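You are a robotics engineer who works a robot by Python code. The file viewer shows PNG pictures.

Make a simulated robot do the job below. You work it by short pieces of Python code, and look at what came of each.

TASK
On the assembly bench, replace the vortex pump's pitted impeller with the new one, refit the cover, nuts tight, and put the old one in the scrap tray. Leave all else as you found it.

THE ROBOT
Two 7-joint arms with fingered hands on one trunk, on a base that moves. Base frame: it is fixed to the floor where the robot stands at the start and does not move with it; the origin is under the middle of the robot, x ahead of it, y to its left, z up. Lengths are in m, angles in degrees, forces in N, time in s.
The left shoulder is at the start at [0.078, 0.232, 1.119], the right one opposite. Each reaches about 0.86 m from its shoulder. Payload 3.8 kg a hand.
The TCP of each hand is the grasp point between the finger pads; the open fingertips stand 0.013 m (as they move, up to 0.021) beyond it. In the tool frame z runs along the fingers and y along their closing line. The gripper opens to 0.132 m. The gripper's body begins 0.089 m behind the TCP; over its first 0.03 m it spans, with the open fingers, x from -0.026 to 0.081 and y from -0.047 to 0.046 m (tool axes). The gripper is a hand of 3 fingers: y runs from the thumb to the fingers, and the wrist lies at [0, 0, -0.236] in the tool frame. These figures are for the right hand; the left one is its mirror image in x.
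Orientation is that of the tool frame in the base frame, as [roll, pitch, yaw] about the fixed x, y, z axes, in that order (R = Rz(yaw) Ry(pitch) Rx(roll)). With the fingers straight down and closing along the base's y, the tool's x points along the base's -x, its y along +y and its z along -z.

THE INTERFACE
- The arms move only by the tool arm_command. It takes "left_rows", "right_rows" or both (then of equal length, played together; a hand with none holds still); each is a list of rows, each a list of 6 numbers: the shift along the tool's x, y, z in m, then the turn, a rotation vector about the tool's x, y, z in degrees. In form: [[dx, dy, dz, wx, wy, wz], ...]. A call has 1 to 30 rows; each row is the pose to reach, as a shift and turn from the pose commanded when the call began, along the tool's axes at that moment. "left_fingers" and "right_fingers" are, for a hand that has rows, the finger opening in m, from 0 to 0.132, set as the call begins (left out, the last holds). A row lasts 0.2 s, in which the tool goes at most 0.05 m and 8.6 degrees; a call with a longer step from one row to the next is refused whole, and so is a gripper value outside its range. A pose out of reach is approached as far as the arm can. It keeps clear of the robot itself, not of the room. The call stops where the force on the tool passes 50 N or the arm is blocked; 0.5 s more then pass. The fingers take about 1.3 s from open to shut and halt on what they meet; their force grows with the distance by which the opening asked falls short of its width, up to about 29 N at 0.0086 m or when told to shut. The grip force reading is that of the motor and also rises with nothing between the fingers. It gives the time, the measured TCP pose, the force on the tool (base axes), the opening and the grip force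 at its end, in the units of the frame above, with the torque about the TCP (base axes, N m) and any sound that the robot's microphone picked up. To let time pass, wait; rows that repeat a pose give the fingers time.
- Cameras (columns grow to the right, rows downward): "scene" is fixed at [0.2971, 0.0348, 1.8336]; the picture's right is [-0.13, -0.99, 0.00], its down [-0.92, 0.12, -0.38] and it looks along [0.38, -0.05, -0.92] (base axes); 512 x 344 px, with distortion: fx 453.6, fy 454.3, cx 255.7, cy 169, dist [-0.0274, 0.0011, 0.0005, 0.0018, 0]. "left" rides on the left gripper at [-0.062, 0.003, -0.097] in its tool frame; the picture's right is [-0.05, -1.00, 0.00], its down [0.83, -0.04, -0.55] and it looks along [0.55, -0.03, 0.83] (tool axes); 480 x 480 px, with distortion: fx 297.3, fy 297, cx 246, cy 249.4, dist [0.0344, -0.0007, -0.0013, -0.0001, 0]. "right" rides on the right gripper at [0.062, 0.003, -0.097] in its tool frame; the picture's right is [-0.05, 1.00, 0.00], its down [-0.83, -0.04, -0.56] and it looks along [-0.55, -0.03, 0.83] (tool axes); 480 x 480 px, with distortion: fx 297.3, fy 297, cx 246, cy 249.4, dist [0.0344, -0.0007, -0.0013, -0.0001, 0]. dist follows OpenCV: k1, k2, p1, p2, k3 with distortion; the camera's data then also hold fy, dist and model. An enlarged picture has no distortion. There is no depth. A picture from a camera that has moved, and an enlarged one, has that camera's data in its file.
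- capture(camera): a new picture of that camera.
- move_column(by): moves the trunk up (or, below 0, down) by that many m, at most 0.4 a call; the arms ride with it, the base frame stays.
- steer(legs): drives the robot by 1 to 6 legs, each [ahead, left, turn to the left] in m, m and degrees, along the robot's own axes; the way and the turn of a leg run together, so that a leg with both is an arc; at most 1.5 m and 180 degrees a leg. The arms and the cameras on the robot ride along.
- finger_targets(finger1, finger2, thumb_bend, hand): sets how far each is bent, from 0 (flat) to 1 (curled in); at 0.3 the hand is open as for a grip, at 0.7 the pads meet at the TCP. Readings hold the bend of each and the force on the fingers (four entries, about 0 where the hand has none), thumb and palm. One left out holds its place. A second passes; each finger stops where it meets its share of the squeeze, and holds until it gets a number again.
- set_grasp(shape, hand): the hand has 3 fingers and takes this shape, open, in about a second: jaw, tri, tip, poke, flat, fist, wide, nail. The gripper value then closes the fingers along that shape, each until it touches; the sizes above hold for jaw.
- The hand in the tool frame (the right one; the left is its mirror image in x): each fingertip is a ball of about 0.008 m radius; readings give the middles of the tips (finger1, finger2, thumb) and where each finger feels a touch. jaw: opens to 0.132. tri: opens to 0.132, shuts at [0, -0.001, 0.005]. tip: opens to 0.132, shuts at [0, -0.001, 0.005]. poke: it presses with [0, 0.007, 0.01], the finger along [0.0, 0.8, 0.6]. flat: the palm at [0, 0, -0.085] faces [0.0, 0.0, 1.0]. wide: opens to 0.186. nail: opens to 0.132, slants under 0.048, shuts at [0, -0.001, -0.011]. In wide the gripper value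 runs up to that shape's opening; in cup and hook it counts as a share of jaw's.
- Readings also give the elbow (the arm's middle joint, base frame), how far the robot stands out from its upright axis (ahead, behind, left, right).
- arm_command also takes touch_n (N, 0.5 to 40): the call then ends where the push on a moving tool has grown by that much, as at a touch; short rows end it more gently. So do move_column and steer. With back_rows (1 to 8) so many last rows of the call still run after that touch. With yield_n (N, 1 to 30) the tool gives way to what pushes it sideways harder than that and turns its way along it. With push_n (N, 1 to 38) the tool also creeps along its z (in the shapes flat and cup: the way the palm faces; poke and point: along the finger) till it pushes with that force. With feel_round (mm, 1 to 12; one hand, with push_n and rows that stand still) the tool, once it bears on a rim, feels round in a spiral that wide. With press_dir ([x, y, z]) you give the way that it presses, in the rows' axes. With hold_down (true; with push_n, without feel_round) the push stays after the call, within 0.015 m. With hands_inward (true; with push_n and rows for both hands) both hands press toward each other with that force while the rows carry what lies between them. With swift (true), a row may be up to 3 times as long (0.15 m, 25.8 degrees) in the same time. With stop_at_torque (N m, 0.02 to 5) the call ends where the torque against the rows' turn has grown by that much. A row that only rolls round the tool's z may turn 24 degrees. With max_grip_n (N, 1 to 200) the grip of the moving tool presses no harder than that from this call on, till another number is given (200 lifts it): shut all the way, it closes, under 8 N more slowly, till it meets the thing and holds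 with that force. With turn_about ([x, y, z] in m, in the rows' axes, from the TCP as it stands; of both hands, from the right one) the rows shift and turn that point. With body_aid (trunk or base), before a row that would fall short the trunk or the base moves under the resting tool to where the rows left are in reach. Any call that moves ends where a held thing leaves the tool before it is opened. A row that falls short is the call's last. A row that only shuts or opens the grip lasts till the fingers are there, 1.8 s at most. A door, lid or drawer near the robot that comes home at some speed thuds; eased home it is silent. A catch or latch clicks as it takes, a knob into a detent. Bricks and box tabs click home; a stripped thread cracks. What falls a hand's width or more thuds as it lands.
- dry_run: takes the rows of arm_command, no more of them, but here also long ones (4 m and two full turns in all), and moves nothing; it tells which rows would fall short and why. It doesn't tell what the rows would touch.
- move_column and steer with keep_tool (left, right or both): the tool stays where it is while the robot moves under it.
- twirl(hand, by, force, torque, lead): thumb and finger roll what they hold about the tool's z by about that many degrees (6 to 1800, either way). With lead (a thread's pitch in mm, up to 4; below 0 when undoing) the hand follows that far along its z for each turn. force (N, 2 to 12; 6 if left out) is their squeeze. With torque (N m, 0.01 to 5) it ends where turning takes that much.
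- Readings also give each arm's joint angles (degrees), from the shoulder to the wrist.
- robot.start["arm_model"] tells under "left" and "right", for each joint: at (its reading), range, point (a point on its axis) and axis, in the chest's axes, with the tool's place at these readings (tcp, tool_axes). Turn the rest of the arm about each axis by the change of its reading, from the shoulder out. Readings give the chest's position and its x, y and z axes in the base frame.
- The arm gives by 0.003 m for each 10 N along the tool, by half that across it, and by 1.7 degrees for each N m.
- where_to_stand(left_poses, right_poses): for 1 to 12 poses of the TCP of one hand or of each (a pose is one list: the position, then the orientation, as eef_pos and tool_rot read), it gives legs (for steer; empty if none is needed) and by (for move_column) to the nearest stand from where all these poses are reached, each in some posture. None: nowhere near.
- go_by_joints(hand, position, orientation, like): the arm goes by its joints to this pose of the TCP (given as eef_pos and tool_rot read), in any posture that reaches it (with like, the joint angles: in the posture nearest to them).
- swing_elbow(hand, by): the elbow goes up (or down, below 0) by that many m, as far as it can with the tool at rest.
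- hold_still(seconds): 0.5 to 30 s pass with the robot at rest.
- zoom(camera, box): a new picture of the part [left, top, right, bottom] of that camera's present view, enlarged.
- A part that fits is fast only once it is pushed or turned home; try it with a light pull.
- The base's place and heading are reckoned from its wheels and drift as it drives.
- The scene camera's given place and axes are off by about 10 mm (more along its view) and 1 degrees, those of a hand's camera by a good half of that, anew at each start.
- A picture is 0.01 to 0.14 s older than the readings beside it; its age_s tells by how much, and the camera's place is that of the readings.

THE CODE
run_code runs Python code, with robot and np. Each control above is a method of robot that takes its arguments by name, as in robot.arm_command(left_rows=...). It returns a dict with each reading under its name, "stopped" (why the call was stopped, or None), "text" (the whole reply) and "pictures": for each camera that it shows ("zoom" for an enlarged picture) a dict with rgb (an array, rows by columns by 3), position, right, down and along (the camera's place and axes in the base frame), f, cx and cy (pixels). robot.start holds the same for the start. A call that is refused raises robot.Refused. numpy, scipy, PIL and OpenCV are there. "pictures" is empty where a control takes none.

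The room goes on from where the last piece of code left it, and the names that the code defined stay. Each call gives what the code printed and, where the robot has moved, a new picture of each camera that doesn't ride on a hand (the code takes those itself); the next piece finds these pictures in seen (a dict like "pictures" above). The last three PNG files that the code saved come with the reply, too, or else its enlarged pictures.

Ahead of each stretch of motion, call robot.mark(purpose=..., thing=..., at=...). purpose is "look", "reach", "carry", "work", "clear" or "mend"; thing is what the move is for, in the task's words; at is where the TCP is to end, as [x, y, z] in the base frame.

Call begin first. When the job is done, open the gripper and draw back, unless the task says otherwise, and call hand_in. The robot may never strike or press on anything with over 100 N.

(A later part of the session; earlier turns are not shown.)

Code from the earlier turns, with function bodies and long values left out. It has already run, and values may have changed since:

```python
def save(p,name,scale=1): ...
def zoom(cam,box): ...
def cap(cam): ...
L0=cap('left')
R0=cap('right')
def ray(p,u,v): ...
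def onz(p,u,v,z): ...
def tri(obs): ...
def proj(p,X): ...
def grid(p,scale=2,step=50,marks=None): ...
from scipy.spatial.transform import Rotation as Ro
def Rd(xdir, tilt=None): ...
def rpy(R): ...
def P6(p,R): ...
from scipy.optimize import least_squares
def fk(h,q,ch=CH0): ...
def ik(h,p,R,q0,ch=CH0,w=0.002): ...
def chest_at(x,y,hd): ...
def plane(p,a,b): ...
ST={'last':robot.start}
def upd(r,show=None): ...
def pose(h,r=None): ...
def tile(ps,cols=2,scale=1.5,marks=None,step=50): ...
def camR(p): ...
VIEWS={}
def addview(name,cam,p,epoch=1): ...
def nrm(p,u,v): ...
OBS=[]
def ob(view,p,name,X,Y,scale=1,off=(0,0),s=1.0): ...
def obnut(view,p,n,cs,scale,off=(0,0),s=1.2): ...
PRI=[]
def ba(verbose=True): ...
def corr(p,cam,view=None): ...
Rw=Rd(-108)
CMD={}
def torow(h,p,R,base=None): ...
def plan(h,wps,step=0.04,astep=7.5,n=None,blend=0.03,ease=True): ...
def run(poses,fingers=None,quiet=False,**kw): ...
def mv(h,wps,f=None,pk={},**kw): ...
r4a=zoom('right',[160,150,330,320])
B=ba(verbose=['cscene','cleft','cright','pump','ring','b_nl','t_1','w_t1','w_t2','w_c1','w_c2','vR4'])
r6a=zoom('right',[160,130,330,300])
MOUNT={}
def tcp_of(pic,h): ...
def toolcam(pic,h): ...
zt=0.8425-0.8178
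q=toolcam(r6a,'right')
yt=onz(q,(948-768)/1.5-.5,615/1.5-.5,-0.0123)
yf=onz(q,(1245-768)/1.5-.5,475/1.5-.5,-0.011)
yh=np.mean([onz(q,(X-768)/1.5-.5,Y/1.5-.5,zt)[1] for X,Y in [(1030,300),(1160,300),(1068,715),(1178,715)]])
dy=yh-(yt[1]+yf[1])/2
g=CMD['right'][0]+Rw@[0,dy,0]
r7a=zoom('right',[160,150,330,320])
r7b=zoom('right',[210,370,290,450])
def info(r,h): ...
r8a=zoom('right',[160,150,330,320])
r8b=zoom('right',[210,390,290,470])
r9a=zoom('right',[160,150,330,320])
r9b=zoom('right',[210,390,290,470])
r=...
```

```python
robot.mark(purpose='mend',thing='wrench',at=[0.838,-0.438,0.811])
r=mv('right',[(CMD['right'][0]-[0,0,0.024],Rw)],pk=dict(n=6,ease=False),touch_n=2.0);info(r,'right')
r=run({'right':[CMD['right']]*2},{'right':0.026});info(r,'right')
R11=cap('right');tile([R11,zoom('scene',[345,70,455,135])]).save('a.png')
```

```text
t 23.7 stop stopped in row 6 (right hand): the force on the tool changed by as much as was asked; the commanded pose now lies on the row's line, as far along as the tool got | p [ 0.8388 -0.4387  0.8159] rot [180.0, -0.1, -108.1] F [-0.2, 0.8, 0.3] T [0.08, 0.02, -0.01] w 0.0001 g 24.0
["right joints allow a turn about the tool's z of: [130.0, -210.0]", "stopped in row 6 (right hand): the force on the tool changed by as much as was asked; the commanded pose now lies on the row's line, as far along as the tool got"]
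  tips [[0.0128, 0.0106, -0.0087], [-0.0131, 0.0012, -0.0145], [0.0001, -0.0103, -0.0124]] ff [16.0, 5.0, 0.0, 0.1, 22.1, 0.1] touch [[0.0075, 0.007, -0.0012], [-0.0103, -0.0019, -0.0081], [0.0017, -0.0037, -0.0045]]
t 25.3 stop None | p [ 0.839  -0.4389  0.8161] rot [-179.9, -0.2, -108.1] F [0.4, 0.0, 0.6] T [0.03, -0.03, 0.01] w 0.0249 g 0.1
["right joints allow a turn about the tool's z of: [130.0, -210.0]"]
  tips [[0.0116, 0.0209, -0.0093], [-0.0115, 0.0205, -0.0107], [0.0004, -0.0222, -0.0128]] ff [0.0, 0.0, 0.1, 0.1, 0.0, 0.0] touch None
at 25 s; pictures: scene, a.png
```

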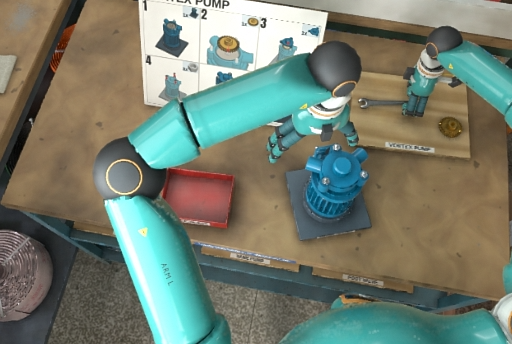

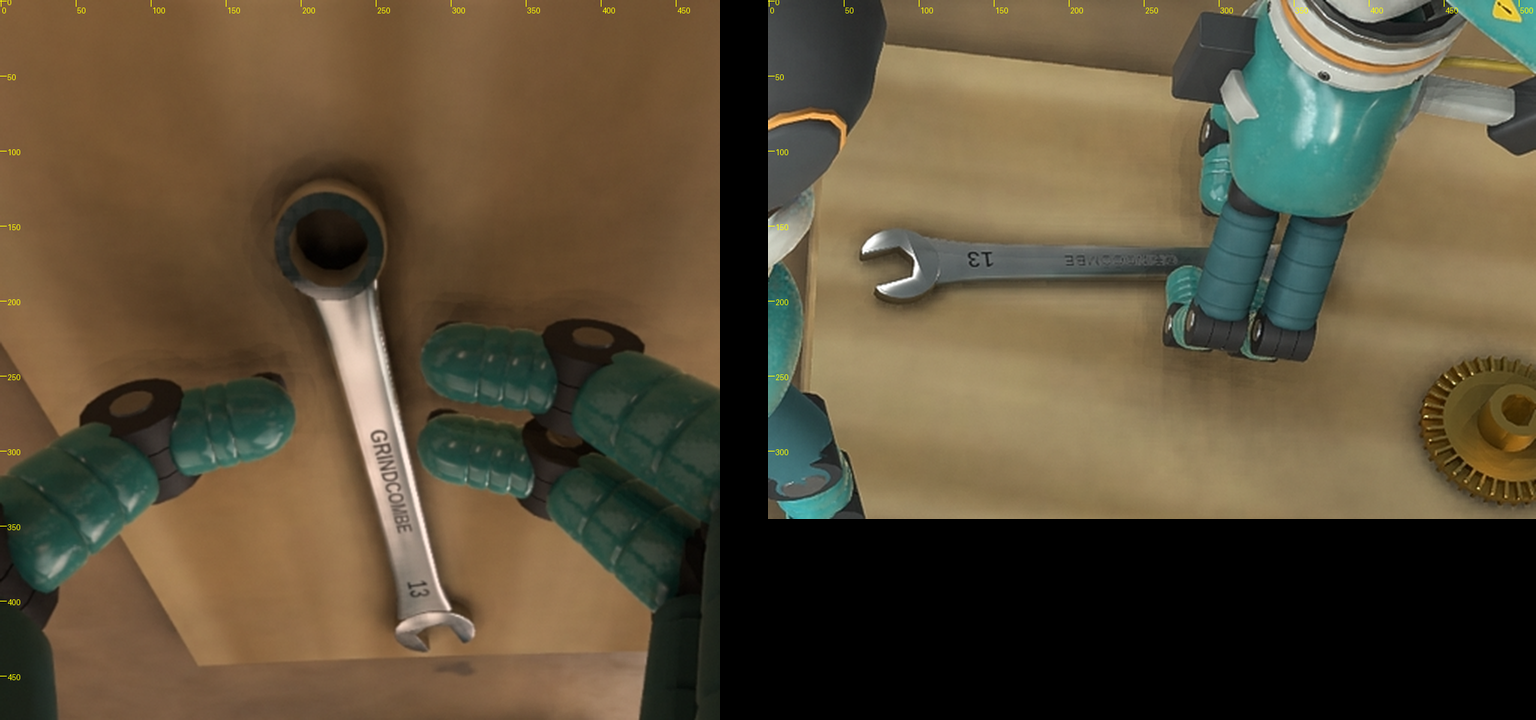

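```python
CMD['right']=(np.array([0.8388,-0.4388,0.816]),Rw)
def stud(n,z=None):
    P=B['x']['pump'];a=P[2]+'CAB'.index(n)*2*np.pi/3
    return np.array([P[0]+P[3]*np.cos(a),P[1]+P[3]*np.sin(a),P[4] if z is None else z])
YAW={'C':182,'A':122,'B':242}
Rn=Rd(182);tp=stud('C',0.997)-Rn@[0,0.0025,0]
robot.mark(purpose='reach',thing='nut',at=tp.tolist())
r=upd(robot.set_grasp(shape='nail',hand='left'))
r=mv('left',[(tp+[0,0,0.05],Rn),(tp+[0,0,0.028],Rn)],f=0.026,pk=dict(n=9));info(r,'left')
```

```text
t 28.5 stop None | p [ 0.6591 -0.1789  1.0264] rot [179.9, 0.2, -178.1] F [0.4, 0.1, 0.0] T [-0.01, 0.02, 0.0] w 0.0281 g 3.5
["left joints allow a turn about the tool's z of: [160.0, -210.0]"]
  tips [[-0.0116, 0.0204, -0.011], [0.0114, 0.0212, -0.0111], [0.0, -0.0231, -0.0125]] ff [0.0, 0.1, 0.0, 0.0, 0.0, 0.1] touch None
at 28 s; pictures: scene
```

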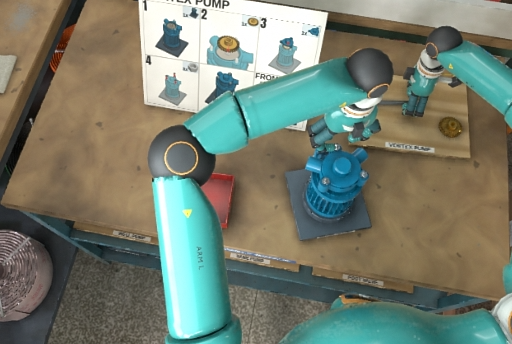

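```python
L2=cap('left');l2a=zoom('left',[150,150,340,340]);l2b=zoom('left',[205,180,285,260])
tile([L2,l2a,l2b,zoom('scene',[295,120,385,200])]).save('a.png')
print(tcp_of(L2,'left')[0],CMD['left'][0])
```

```text
[ 0.6597 -0.1794  1.0267] [ 0.6586 -0.1778  1.025 ]
at 28 s; pictures: a.png
```

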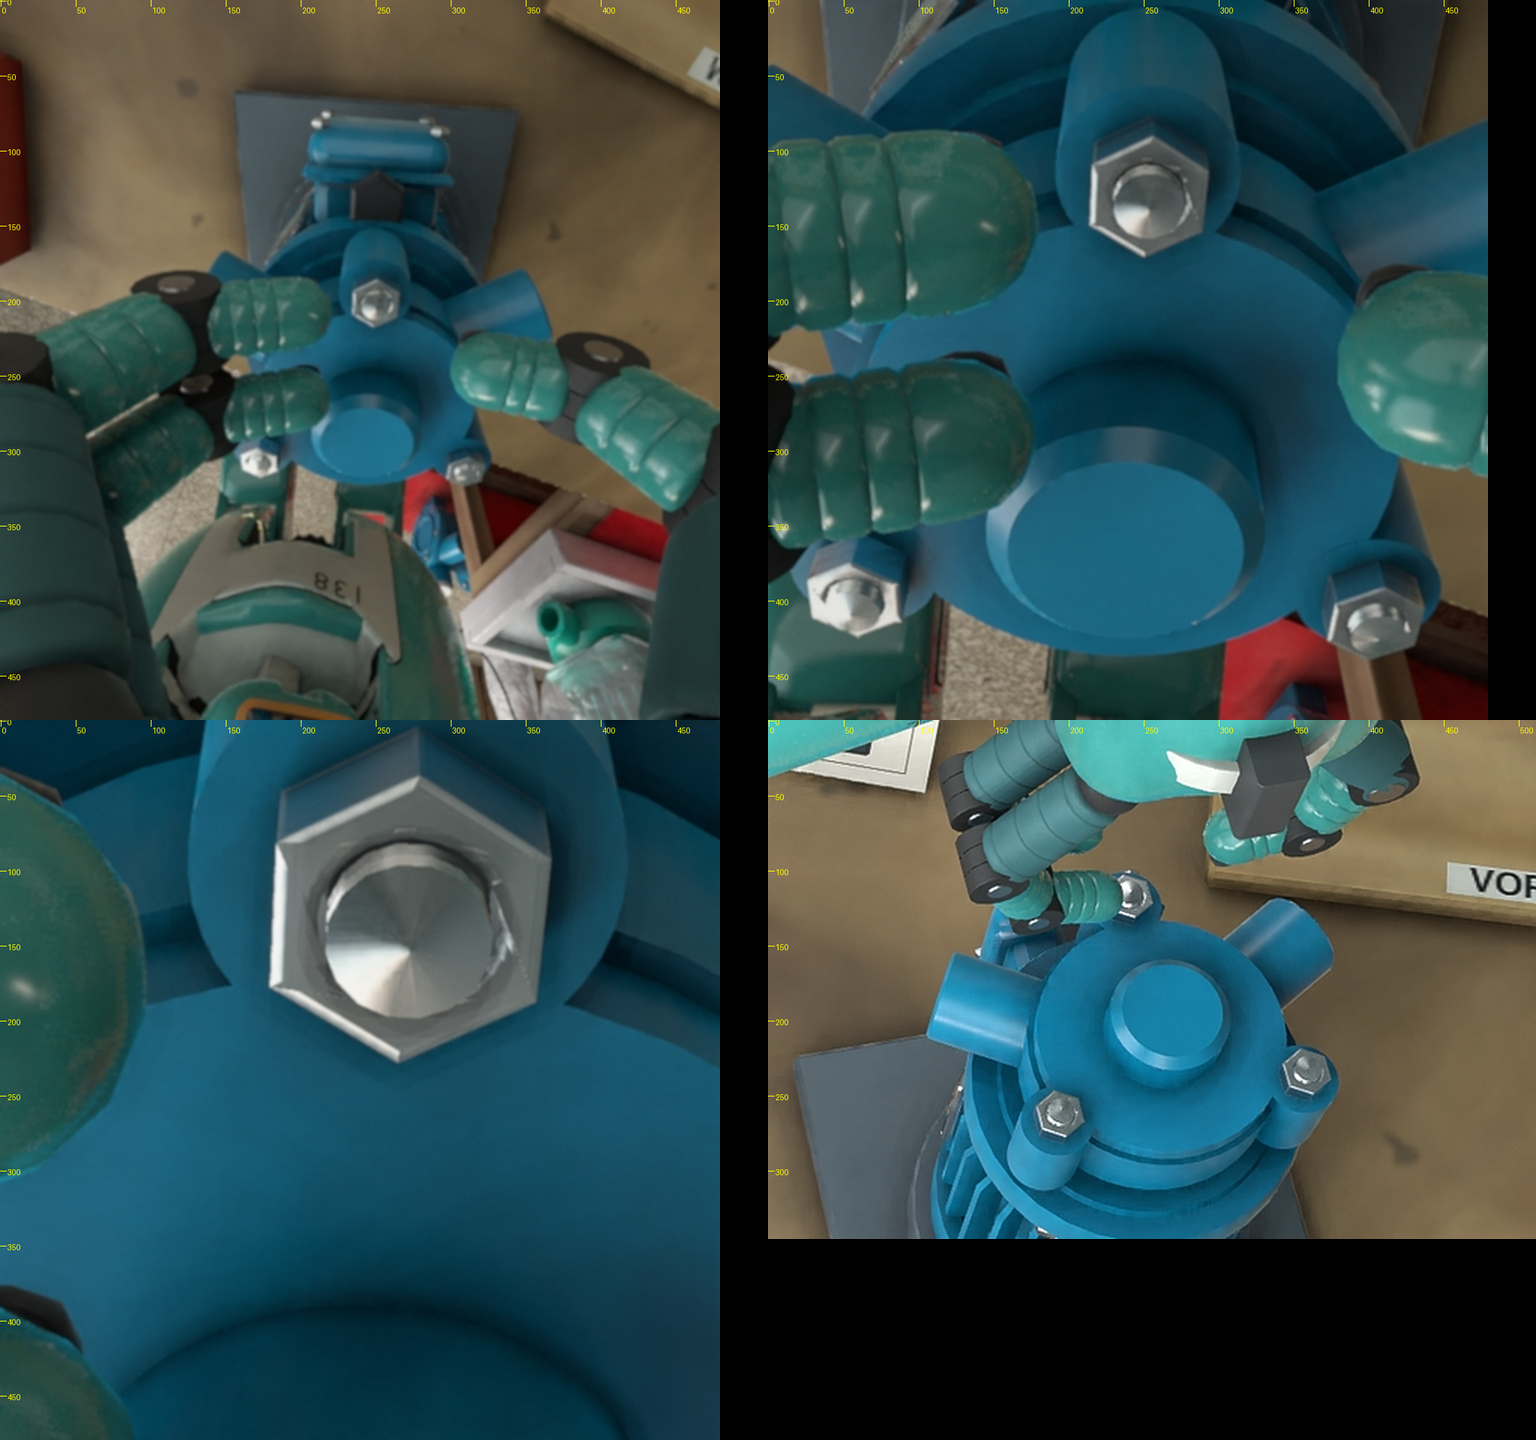

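```python
addview('L2','left',L2)
obnut('L2',l2b,'C',[(419,776),(279,843),(271,986),(400,1061),(537,1001),(549,858)],1.5,(0,720),s=2)
obnut('L2',l2a,'A',[(860,556),(814,576),(809,613),(856,637),(900,618),(905,579)],1.5,(768,0),s=1.5)
obnut('L2',l2a,'B',[(1382,581),(1331,601),(1323,638),(1368,658),(1414,642),(1424,604)],1.5,(768,0),s=1.5)
ob('L2',l2a,'boss',1126,550,1.5,(768,0),s=2)
ob('L2',L2,'p_fl',236,93,1.5,s=0.8);ob('L2',L2,'p_fr',517,113,1.5,s=0.8);ob('L2',L2,'t_3',187,88,1.5,s=0.8);ob('L2',L2,'t_1',554,232,1.5,s=1)
# fingertip silhouettes tie the camera to the tool frame
SIL=[]
def sil(h,pic,tip,pts,scale=1.5,off=(0,0),s=0.0005):
    for X,Y in pts: SIL.append((h,np.array(tip),nrm(pic,(X-off[0])/scale-.5,(Y-off[1])/scale-.5),s))
def silres(cs):
    out=[]
    for h,tip,xy,s in SIL:
        c=cs[h];p=MOUNT[h][0]+MOUNT[h][1]@c[:3];R=MOUNT[h][1]@Ro.from_rotvec(c[3:]).as_matrix()
        d=R@np.r_[xy,1];d/=np.linalg.norm(d);v=tip-p
        out.append((np.linalg.norm(v-d*(v@d))-0.008)/s)
    return out
B=ba(verbose=['cscene','cleft','cright','pump','vL2','vL1'])
q=toolcam(l2a,'left');print(q['position'])
def ballfit(q,pts,scale=1.5,off=(0,0),z=None):
    ds=[ray(q,(X-off[0])/scale-.5,(Y-off[1])/scale-.5) for X,Y in pts]
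    def f(x):
        c=np.r_[x[:2],z];return [np.linalg.norm((c-o)-d*((c-o)@d))-x[2] for o,d in ds]
    o,d=ds[len(ds)//2];c=o+d*(z-o[2])/d[2];m=np.mean([o+d*(z-o[2])/d[2] for o,d in (ds[0],ds[-1])],0)
    s=least_squares(f,np.r_[m[:2],0.008],x_scale=1e-3);return s.x
f1=[(960,133),(1005,148),(1030,190),(1038,225),(1028,265),(1000,300),(960,316)];f2=[(990,371),(1022,400),(1033,435),(1025,475),(995,508),(960,522)];th=[(1400,278),(1360,305),(1338,345),(1340,390),(1365,435),(1410,463)]
for pts,z in((f1,-0.011),(f2,-0.011),(th,-0.0125)): print(ballfit(q,pts,off=(768,0),z=z))
p,R=B['cp']['L2'];qq=toolcam(l2b,'left');Rt=R@camR(qq).T;pt=p-Rt@qq['position'];print('tcp',pt,'nut in tool',Rt.T@(stud('C')-pt))
```

```text
rms 0.7419913644264268
  out R0 nA3 [3.3204 1.1441]
  out R0 nC1 [ 0.3899 -2.6575]
  out L2 nA0 [-2.5469  1.4382]
  out L2 nA2 [2.8812 0.1254]
cscene [-0.0111  0.0011  0.0062  0.0007  0.0099  0.0151] +- [0.0037 0.0034 0.0051 0.003  0.0033 0.0055]
cleft [-0.0056  0.0078  0.0027 -0.0045 -0.0007 -0.0049] +- [0.0016 0.0021 0.0017 0.0032 0.0037 0.0049]
cright [ 0.0013 -0.0023  0.0094 -0.002   0.003  -0.0064] +- [0.0021 0.0018 0.0019 0.0025 0.0039 0.0051]
vL1 [-0.0004  0.     -0.0002  0.0007 -0.0011 -0.0007] +- [0.0008 0.0008 0.0008 0.0016 0.0019 0.0016]
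vL2 [ 0.0002  0.0002  0.0002 -0.0006  0.0015  0.0009] +- [0.0008 0.0008 0.0008 0.0016 0.0021 0.0017]
pump [ 0.6138 -0.1767  0.0297  0.0442  1.0062  0.0075  0.0333  0.0252  0.0355] +- [0.0016 0.0015 0.0057 0.0002 0.0014 0.     0.0078 0.0099 0.0102]
[-0.0539  0.0085 -0.0987]
[-0.0098  0.0225  0.008 ]
[0.0137 0.0226 0.0078]
[ 0.0015 -0.022   0.0089]
tcp [ 0.6597 -0.1793  1.027 ] nut in tool [0.0016 0.004  0.0208]
at 28 s; pictures: none, as the robot has not moved
```

```python
import inspect
_ba_src_patch=True
sil('left',l2a,[-0.0116,0.0200,-0.011],f1,off=(768,0),s=0.0009);sil('left',l2a,[0.0114,0.0206,-0.0111],f2,off=(768,0),s=0.0009);sil('left',l2a,[0,-0.0222,-0.0125],th,off=(768,0),s=0.0009)
sil('right',r7a,[0.0121,0.0202,-0.0113],[(580,283),(530,305),(500,345),(493,385),(505,435),(540,478),(590,498)],s=0.0007)
sil('right',r7a,[-0.0122,0.02,-0.011],[(560,535),(515,560),(493,600),(490,640),(510,685),(545,712)],s=0.0007)
sil('right',r7a,[0,-0.021,-0.012],[(90,437),(140,465),(168,510),(172,550),(155,605),(110,650)],s=0.0007)
sil('right',r4a,[0.0119,0.0196,0.0052],[(550,185),(500,207),(475,250),(472,295),(495,345),(530,370)],s=0.0007)
sil('right',r4a,[-0.0117,0.0196,0.0047],[(550,422),(500,442),(474,485),(475,530),(500,575)],s=0.0007)
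sil('right',r4a,[0,-0.0206,0.004],[(95,323),(150,338),(185,375),(197,420),(180,470)],s=0.0007)
# open jaw at the start
sil('left',L0,[-0.0119,0.0742,0.0059],[(100,317),(135,326),(153,355),(150,385)],2,s=0.0008);sil('left',L0,[0.0121,0.0736,0.0047],[(150,435),(175,446),(185,475),(178,505)],2,s=0.0008);sil('left',L0,[0.0004,-0.0749,0.0036],[(905,416),(865,425),(847,460),(855,495)],2,s=0.0008)
sil('right',R0,[0.0122,0.0733,0.0056],[(915,370),(878,383),(860,415),(868,450)],2,s=0.0008);sil('right',R0,[-0.0119,0.0731,0.0046],[(865,488),(836,500),(825,530),(832,558)],2,s=0.0008);sil('right',R0,[0,-0.0748,0.0038],[(75,463),(110,475),(127,510),(120,540)],2,s=0.0008)
def _silpri(P,C):
    cs={}
    for h,v in(('left','L1'),('right','R1')):
        cs[h]=_cur['x'][_cur['idx']['c'+h]]
    return silres(cs)
def ba(verbose=True):
    names=sorted({o[1] for o in OBS if not (o[1][0]=='n' and o[1][1] in 'ABC' and len(o[1])==3)})
    idx={};x0=[]
    def add(k,v):
        if 'B' in globals() and k in B['x']: v=list(B['x'][k])
        idx[k]=slice(len(x0),len(x0)+len(v));x0.extend(v)
    for c in('scene','left','right'): add('c'+c,[0]*6)
    add('drift',[0]*3)
    for v in VIEWS:
        if VIEWS[v]['cam']!='scene': add('v'+v,[0]*6)
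    add('pump',[0.614,-0.178,0.03,0.045,1.01,0.0075,0,0,0])
    for n in names:
        os_=[o for o in OBS if o[1]==n];A=np.zeros((3,3));b=np.zeros(3)
        for o in os_:
            V=VIEWS[o[0]];d=V['R']@np.r_[o[2],1];d/=np.linalg.norm(d);M=np.eye(3)-np.outer(d,d);A+=M;b+=M@V['pos']
        A[2,2]+=1e-4;b[2]+=0.81e-4
        add(n,list(np.linalg.solve(A,b)))
    def campose(x,v):
        V=VIEWS[v];c=x[idx['c'+V['cam']]];R=V['R'];p=V['pos']
        if V['cam']!='scene':
            e=x[idx['v'+v]];R=Ro.from_rotvec(e[3:]).as_matrix()@R;p=p+e[:3]
        p=p+R@c[:3];R=R@Ro.from_rotvec(c[3:]).as_matrix()
        if V['epoch']==0:
            d=x[idx['drift']];Rz=Ro.from_rotvec([0,0,d[2]]).as_matrix();p=Rz@p+[d[0],d[1],0];R=Rz@R
        return p,R
    def point(x,n):
        if n in idx: return x[idx[n]]
        P=x[idx['pump']];j='CAB'.index(n[1]);a=P[2]+j*2*np.pi/3;b=P[6+j]+int(n[2])*np.pi/3
        return np.array([P[0]+P[3]*np.cos(a)+P[5]*np.cos(b),P[1]+P[3]*np.sin(a)+P[5]*np.sin(b),P[4]])
    def f(x):
        cp={v:campose(x,v) for v in VIEWS};r=[]
        for v,n,xy,s in OBS:
            p,R=cp[v];c=R.T@(point(x,n)-p);r.extend((c[:2]/c[2]-xy)/s)
        c=x[idx['cscene']];r.extend(c/np.r_[.007,.007,.012,[np.radians(.7)]*3])
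        for h in('left','right'): r.extend(x[idx['c'+h]]/np.r_[.005,.005,.007,[np.radians(.45)]*3])
        r.extend(x[idx['drift']]/[.003,.003,np.radians(.3)])
        for v in VIEWS:
            if 'v'+v in idx: r.extend(x[idx['v'+v]]/np.r_[[.001]*3,[np.radians(.1)]*3])
        for pre in('b_','t_','p_'):
            zs=np.array([x[idx[n]][2] for n in names if n.startswith(pre)])
            if len(zs): r.extend((zs-zs.mean())/0.0003)
        P=x[idx['pump']];r.extend((x[idx['boss']][:2]-P[:2])/0.0003)
        for g in PRI: r.extend(g(lambda n:point(x,n),lambda v:cp[v]))
        r.extend(silres({h:x[idx['c'+h]] for h in('left','right')}))
        return np.array(r)
    s=least_squares(f,np.array(x0,float),loss='soft_l1',x_scale=0.001)
    x=s.x;cov=np.linalg.pinv(s.jac.T@s.jac);sd=np.sqrt(np.diag(cov))
    out=dict(x={k:x[i] for k,i in idx.items()},sd={k:sd[i] for k,i in idx.items()},cp={v:campose(x,v) for v in VIEWS})
    if verbose:
        res=s.fun[:2*len(OBS)].reshape(-1,2);print('rms',np.sqrt((res**2).mean()),'sil',np.sqrt((s.fun[-len(SIL):]**2).mean()))
        for o,e in zip(OBS,res):
            if np.abs(e).max()>3.5: print('  out',o[0],o[1],e)
        for k in idx:
            if verbose==True or k in verbose: print(k,out['x'][k],'+-',out['sd'][k])
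    return out
B=ba(verbose=['cscene','cleft','cright','pump','vL2','vL1','vR2','vR3','vR4','t_1','hub'])
def tcp_view(v,h):
    p,R=B['cp'][v];qq=toolcam({},h);Rt=R@camR(qq).T;return p-Rt@qq['position'],Rt
pt,Rt=tcp_view('L2','left');print('tcp',pt,rpy(Rt),'nut in tool',Rt.T@(stud('C')-pt))
q=toolcam(l2a,'left')
for pts,z in((f1,-0.011),(f2,-0.011),(th,-0.0125)): print(ballfit(q,pts,off=(768,0),z=z))
```

```text
rms 0.7431265646393423 sil 0.6231433651759053
cscene [-0.0115 -0.0006  0.0074  0.0002  0.0118  0.0185] +- [0.0025 0.0026 0.0036 0.0026 0.0025 0.003 ]
cleft [-0.0032  0.0064  0.0027 -0.0052 -0.0027 -0.0012] +- [0.0004 0.0004 0.0007 0.0032 0.0028 0.0028]
cright [ 0.0018 -0.004   0.0085 -0.0026  0.0001 -0.0047] +- [0.0003 0.0003 0.0006 0.0023 0.0026 0.0029]
vL1 [-0.0006  0.0007 -0.0001  0.0011 -0.001  -0.0007] +- [0.0008 0.0008 0.0007 0.0018 0.0019 0.0016]
vR2 [-0.0005 -0.0004  0.0004  0.0004 -0.0003  0.0003] +- [0.0007 0.0007 0.0006 0.0017 0.0017 0.0014]
vR3 [ 0.0005  0.      0.0002  0.0001 -0.0002  0.0003] +- [0.0007 0.0007 0.0006 0.0017 0.0017 0.0014]
vR4 [-0.0001 -0.0005 -0.0008 -0.0005  0.0001  0.    ] +- [0.0007 0.001  0.0008 0.0018 0.0017 0.0017]
vL2 [-0.0004  0.0007  0.0003 -0.0002  0.0019  0.0009] +- [0.0008 0.0007 0.0007 0.0015 0.0022 0.0017]
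pump [ 0.6145 -0.1781  0.0257  0.0442  1.0056  0.0075  0.0292  0.0211  0.0317] +- [0.0007 0.0007 0.0032 0.0002 0.0008 0.     0.0062 0.0087 0.009 ]
hub [ 0.7529 -0.5258  0.8299] +- [0.0015 0.001  0.0019]
t_1 [ 0.63   -0.3097  0.7993] +- [0.0011 0.001  0.0011]
tcp [ 0.6591 -0.1788  1.0271] [ 179.9682    0.1979 -178.0543] nut in tool [0.0004 0.0018 0.0215]
[-0.0114  0.0201  0.0079]
[0.0118 0.0203 0.0077]
[-0.0001 -0.024   0.0088]
at 28 s; pictures: none, as the robot has not moved
```

```python
p0=CMD['left'][0]+Rn@[0.0004,-0.0002,0.0275]
r=mv('left',[(p0,Rn)],pk=dict(n=3))
r=run({'left':[CMD['left']]*4},push_n=2);info(r,'left')
L3=cap('left');l3a=zoom('left',[170,180,330,340])
r=run({'left':[CMD['left']]*6},{'left':0.0},push_n=2,max_grip_n=10);info(r,'left')
L4=cap('left');l4a=zoom('left',[170,180,330,340])
tile([l3a,l4a,zoom('scene',[295,120,385,200])]).save('a.png')
```

```text
t 29.5 stop None | p [ 0.6598 -0.1783  0.9974] rot [179.9, 0.2, -178.1] F [-0.7, 1.0, 0.5] T [0.03, 0.0, 0.01] w 0.0254 g 0.1
["left joints allow a turn about the tool's z of: [160.0, -210.0]"]
t 30.6 stop None | p [ 0.6587 -0.178   0.9956] rot [179.9, 0.2, -178.1] F [-0.3, 0.6, 0.4] T [0.01, 0.01, 0.01] w 0.0254 g 0.0
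["left joints allow a turn about the tool's z of: [160.0, -210.0]"]
  tips [[-0.0116, 0.0204, -0.011], [0.0114, 0.0212, -0.0111], [0.0002, -0.0218, -0.0121]] ff [0.0, 0.8, 0.0, 0.0, 0.0, 0.0] touch [None, [0.0136, 0.0171, -0.0033], None]
t 33.4 stop None | p [ 0.6588 -0.1781  0.9953] rot [-180.0, 0.4, -178.1] F [-0.2, 0.6, 3.3] T [-0.02, -0.02, -0.04] w 0.0077 g 10.2
["left joints allow a turn about the tool's z of: [160.0, -210.0]"]
  tips [[-0.0125, 0.0155, -0.0107], [0.0121, 0.0061, -0.0121], [0.0, -0.0136, -0.0125]] ff [6.6, 3.0, 0.0, 0.1, 7.7, 0.0] touch [[-0.0063, 0.0111, -0.0035], [0.0066, 0.0029, -0.01], [-0.0023, -0.0079, -0.0035]]
at 33 s; pictures: scene, a.png
```

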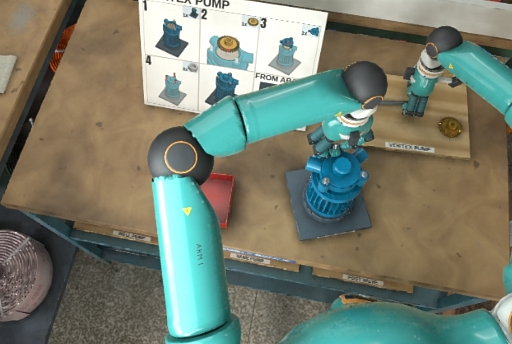

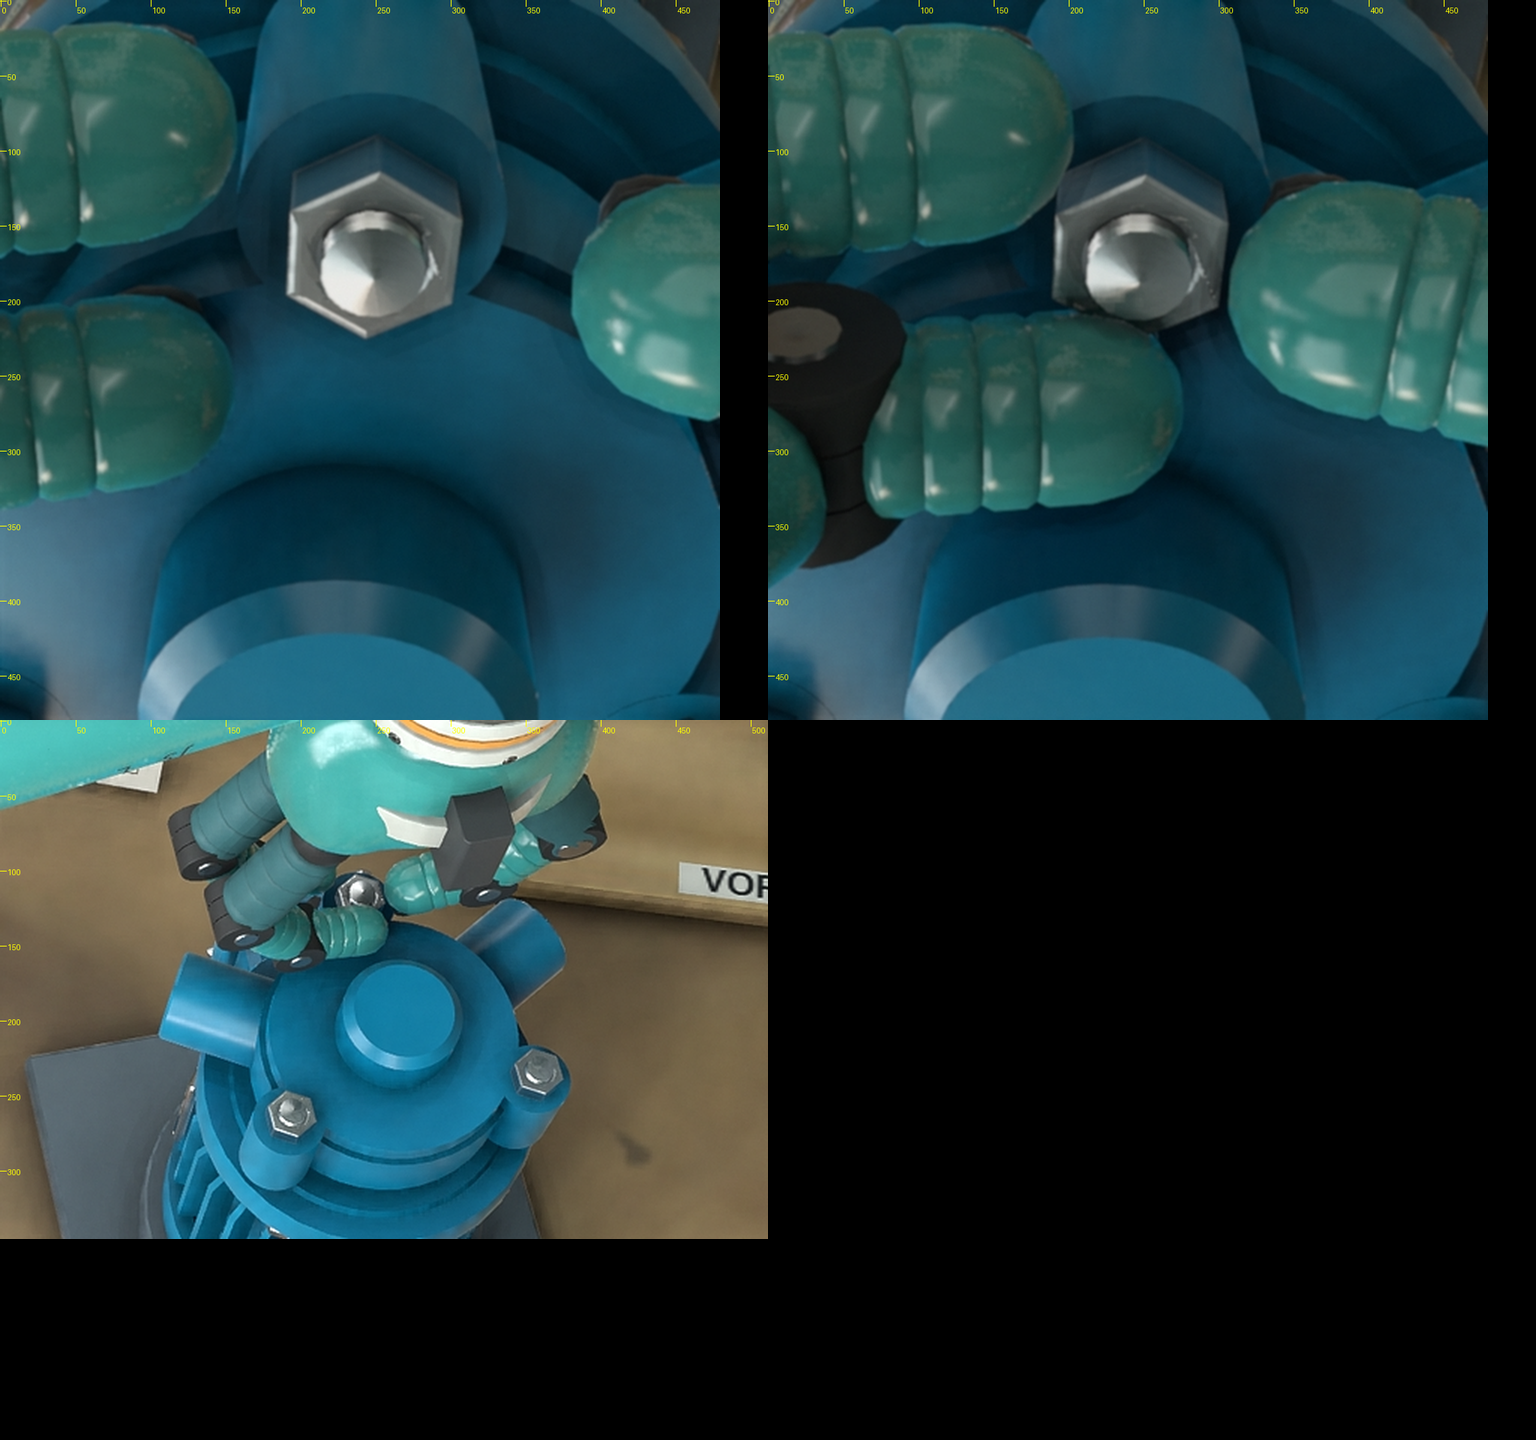

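```python
robot.mark(purpose='mend',thing='nut',at=[0.6588,-0.1781,0.997])
pc=CMD['left'][0].copy()
r=run({'left':[(pc+[0,0,0.0008],Rn),(pc+[0,0,0.0017],Rn)]},{'left':0.020});info(r,'left')
r=run({'left':[CMD['left']]},{'left':0.0},max_grip_n=12);info(r,'left')
L5=cap('left');l5a=zoom('left',[170,180,330,340])
tile([l5a,zoom('scene',[295,120,385,200])]).save('a.png')
```

```text
t 34.9 stop None | p [ 0.6594 -0.178   0.9963] rot [179.9, 0.2, -177.9] F [-0.5, 0.8, 0.2] T [0.03, 0.01, -0.03] w 0.0196 g 0.1
["left joints allow a turn about the tool's z of: [160.0, -210.0]"]
  tips [[-0.0123, 0.0184, -0.0101], [0.0121, 0.0172, -0.0098], [-0.0005, -0.0191, -0.0125]] ff [0.1, 0.1, 0.0, 0.0, 0.0, 0.1] touch None
t 36.2 stop None | p [ 0.6592 -0.1774  0.9966] rot [179.9, 0.2, -177.9] F [1.6, 2.7, -0.2] T [0.02, 0.0, -0.01] w 0.0023 g 8.7
["left joints allow a turn about the tool's z of: [160.0, -210.0]"]
  tips [[-0.0124, 0.0097, -0.0108], [0.0125, 0.007, -0.0102], [0.0002, -0.0114, -0.0129]] ff [6.5, 5.5, 0.1, 0.1, 7.2, 0.0] touch [[-0.0064, 0.0042, -0.0048], [0.0072, 0.0021, -0.0033], [-0.0009, -0.0052, -0.0081]]
at 36 s; pictures: scene, a.png
```

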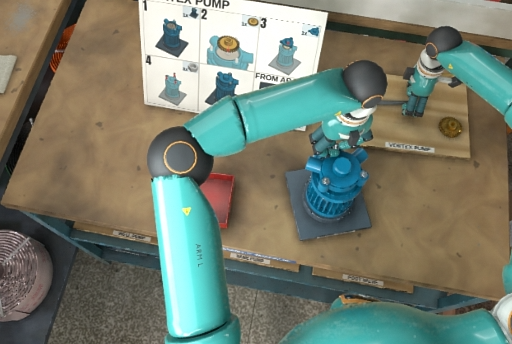

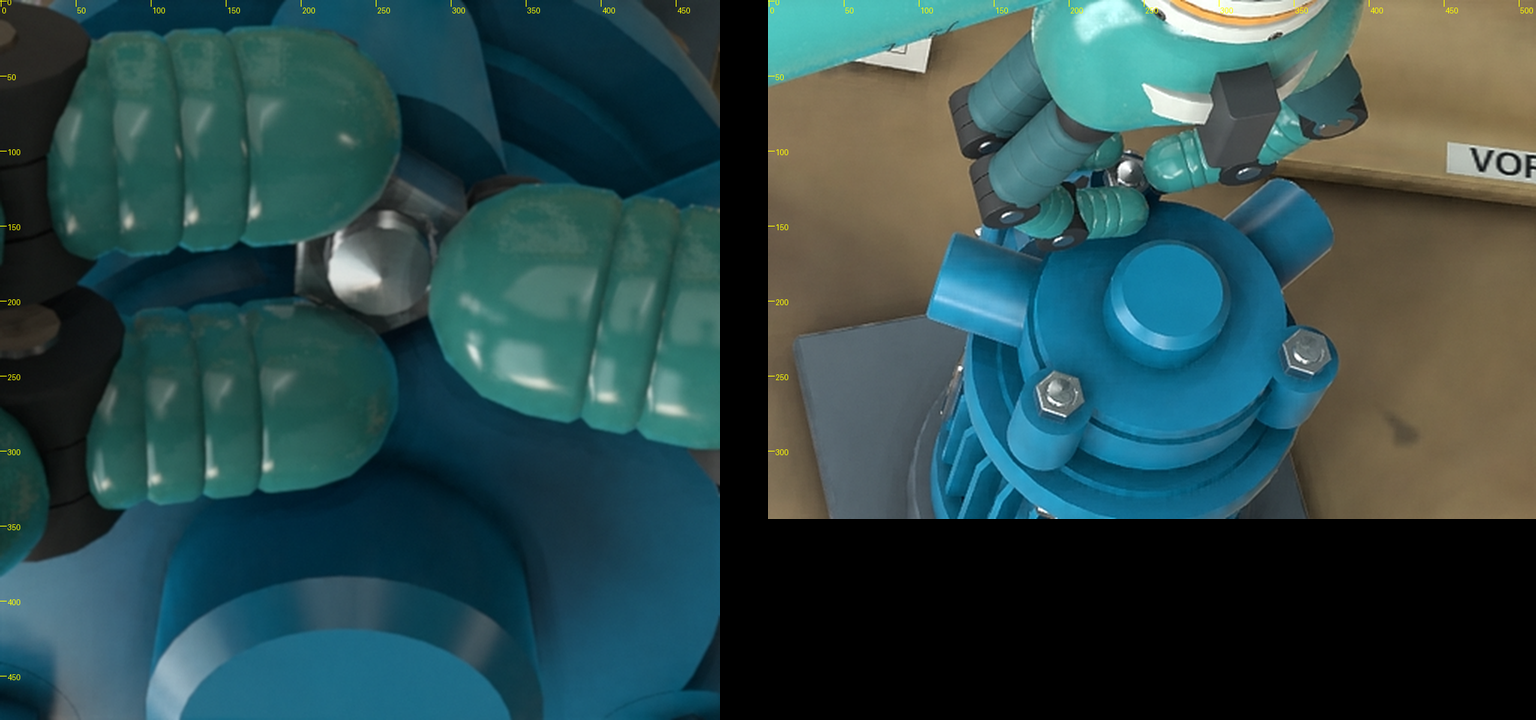

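```python
def turn(h,c,ang,n,dz=0.0):
    """poses turning the hand by ang (deg, anticlockwise from above) about the upright axis through c"""
    p,R=CMD[h];out=[]
    for k in range(1,n+1):
        Q=Ro.from_euler('z',ang*k/n,degrees=True).as_matrix()
        out.append((c+Q@(p-c)+[0,0,dz*k/n],Q@R))
    return out
def pivot(h,v): return CMD[h][0]+CMD[h][1]@np.array(v)
robot.mark(purpose='work',thing='nut',at=CMD['left'][0].tolist())
r=run({'left':[CMD['left']]*4+turn('left',pivot('left',[0.0002,0.001,0]),20,7)},{'left':0.0},max_grip_n=200,stop_at_torque=0.6);info(r,'left')
L6=cap('left');l6a=zoom('left',[170,180,330,340])
tile([l6a,zoom('scene',[310,125,350,165])]).save('a.png')
```

```text
t 38.8 stop None | p [ 0.6604 -0.1819  0.997 ] rot [-179.6, 0.3, -158.3] F [7.0, -9.1, 2.1] T [0.05, 0.01, -0.01] w 0.0 g 29.6
["left joints allow a turn about the tool's z of: [180.0, -190.0]"]
  tips [[-0.0128, -0.0019, -0.0143], [0.0119, -0.0029, -0.0138], [0.0004, -0.006, -0.0132]] ff [0.0, 0.0, 0.0, 0.0, 30.5, 0.0] touch [None, None, [-0.0011, -0.0021, -0.01]]
at 39 s; pictures: scene, a.png
```

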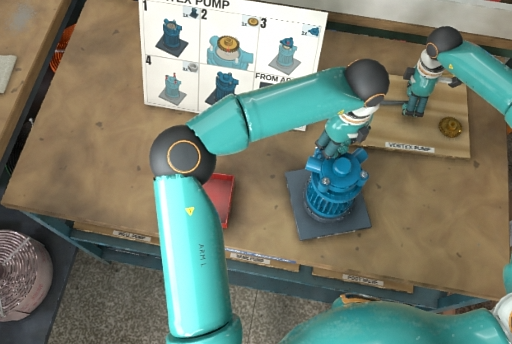

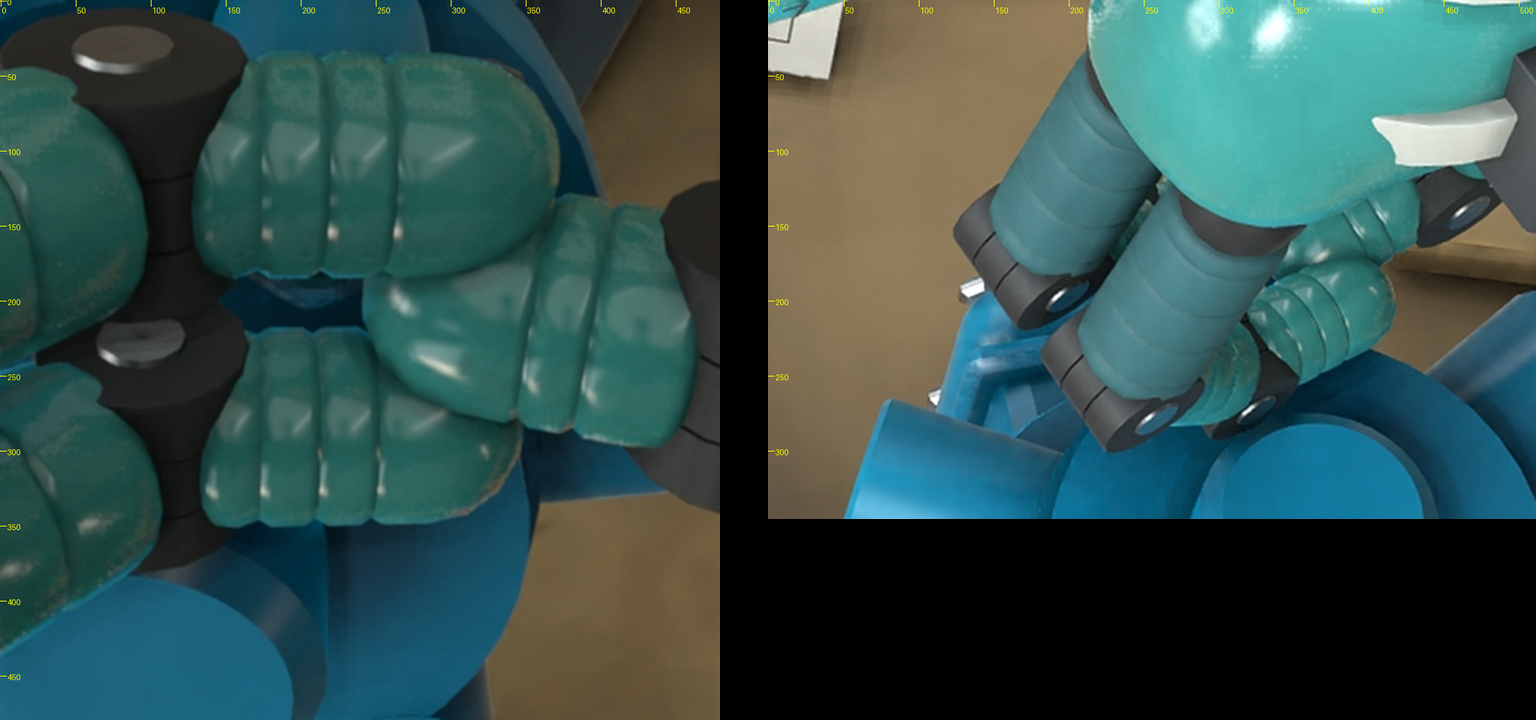

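```python
robot.mark(purpose='mend',thing='nut',at=CMD['left'][0].tolist())
r=run({'left':[CMD['left']]*3+turn('left',pivot('left',[0.0002,0.001,0]),-20,4)},{'left':0.020});info(r,'left')
L7=cap('left');l7a=zoom('left',[170,180,330,340]);l7b=zoom('left',[210,195,290,275])
tile([l7a,l7b,zoom('scene',[295,120,385,200])]).save('a.png')
```

```text
t 42.7 stop None | p [ 0.6595 -0.1788  0.9958] rot [-179.9, 0.0, -178.0] F [-1.0, -0.2, 1.0] T [-0.01, 0.0, 0.01] w 0.0221 g 0.0
["left joints allow a turn about the tool's z of: [160.0, -210.0]"]
  tips [[-0.0115, 0.0174, -0.011], [0.0117, 0.0179, -0.0114], [0.0002, -0.0187, -0.0123]] ff [0.0, 0.1, 0.0, 0.0, 0.0, 0.0] touch None
at 43 s; pictures: scene, a.png
```

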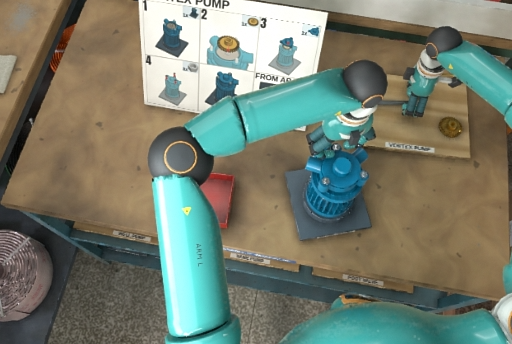

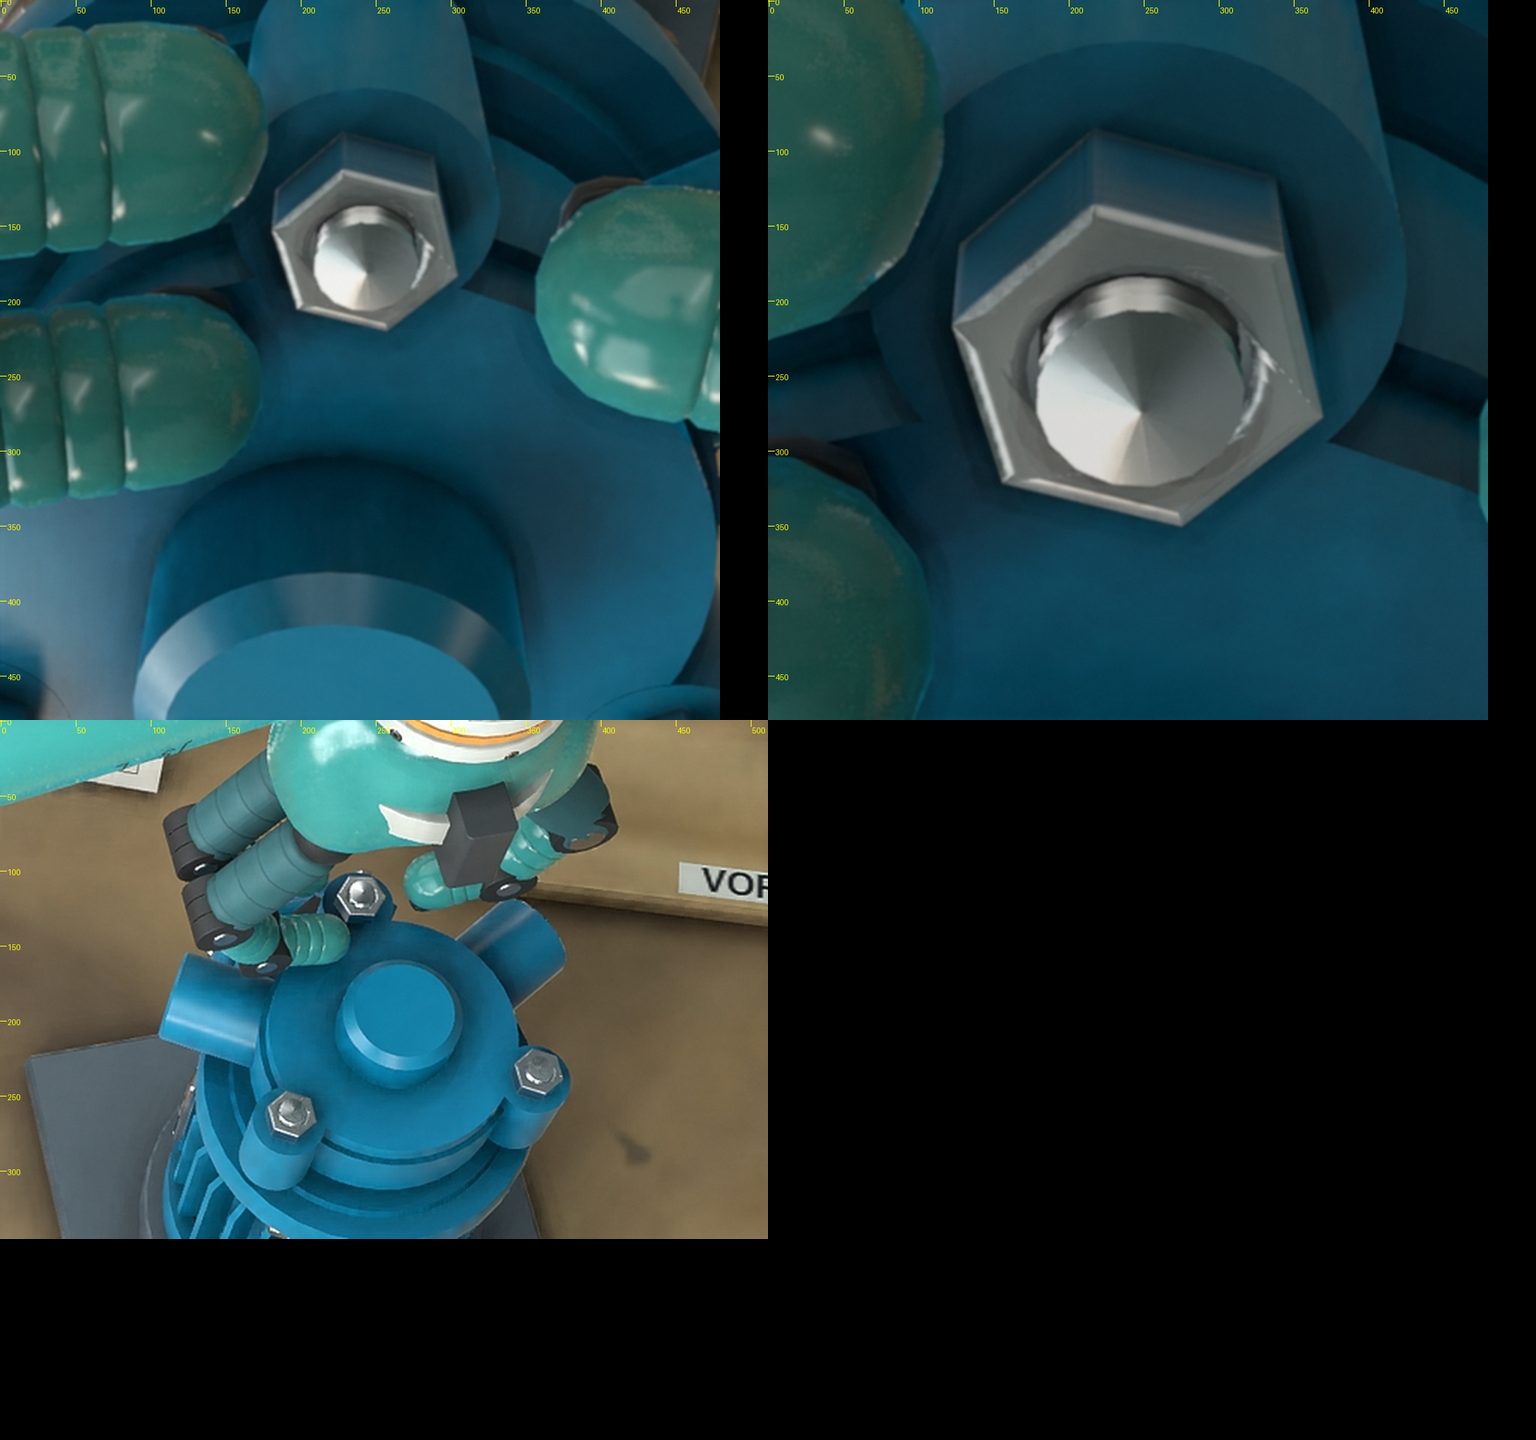

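```python
robot.mark(purpose='work',thing='nut',at=CMD['left'][0].tolist())
t0=ST['last']['time']
r=upd(robot.twirl(hand='left',by=-30,force=6,lead=-1.25),'left');info(r,'left');print(r['text'][-600:])
print([l for l in r['text'].split('\n') if not any(l.startswith(k) for k in('time','left_','right_','trunk','robot x','stands','chest'))])
L8=cap('left');l8a=zoom('left',[170,180,330,340])
tile([l8a,zoom('scene',[295,120,385,200])]).save('a.png')
```

```text
t 49.1 stop None | p [ 0.6606 -0.1782  0.9974] rot [-179.9, 0.1, -147.9] F [0.7, 0.4, -0.9] T [-0.01, 0.02, 0.01] w 0.0071 g 0.0
  tips [[-0.012, 0.0132, -0.0099], [0.012, 0.0103, -0.0106], [0.0003, -0.0125, -0.0134]] ff [0.0, 0.7, 0.0, 0.0, 0.0, 0.0] touch [None, [0.0188, 0.0264, -0.0151], None]
right_shape: nail
right_bend: [0.67, 0.67, 0.51]
right_finger forces: [0.0, 0.0, 0.0, 0.0, 0.0, 0.1]
right_fingertips: [[0.0116, 0.0209, -0.0093], [-0.0115, 0.0205, -0.0107], [0.0004, -0.0222, -0.0128]]
right_joint angles: [105.4, 56.8, -90.6, 57.1, -77.2, 76.4, 39.7]
right_elbow: [0.5551, -0.519, 1.1163]
trunk travel left (down, up): [-0.401, 0.081]
robot x, y, heading: [0.1949, -0.1312, -0.2]
stands out: [0.718, 0.28, 0.312, 0.461]
chest position: [0.2264, -0.1291, 1.1021]
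chest axes: [[0.9159, -0.0009, -0.4015], [0.0009, 1.0, 0.0], [0.4015, -0.0004, 0.9159]]
fingers rolled: -30.0
strokes: 1
['fingers rolled: -30.0', 'strokes: 1']
at 49 s; pictures: scene, a.png
```

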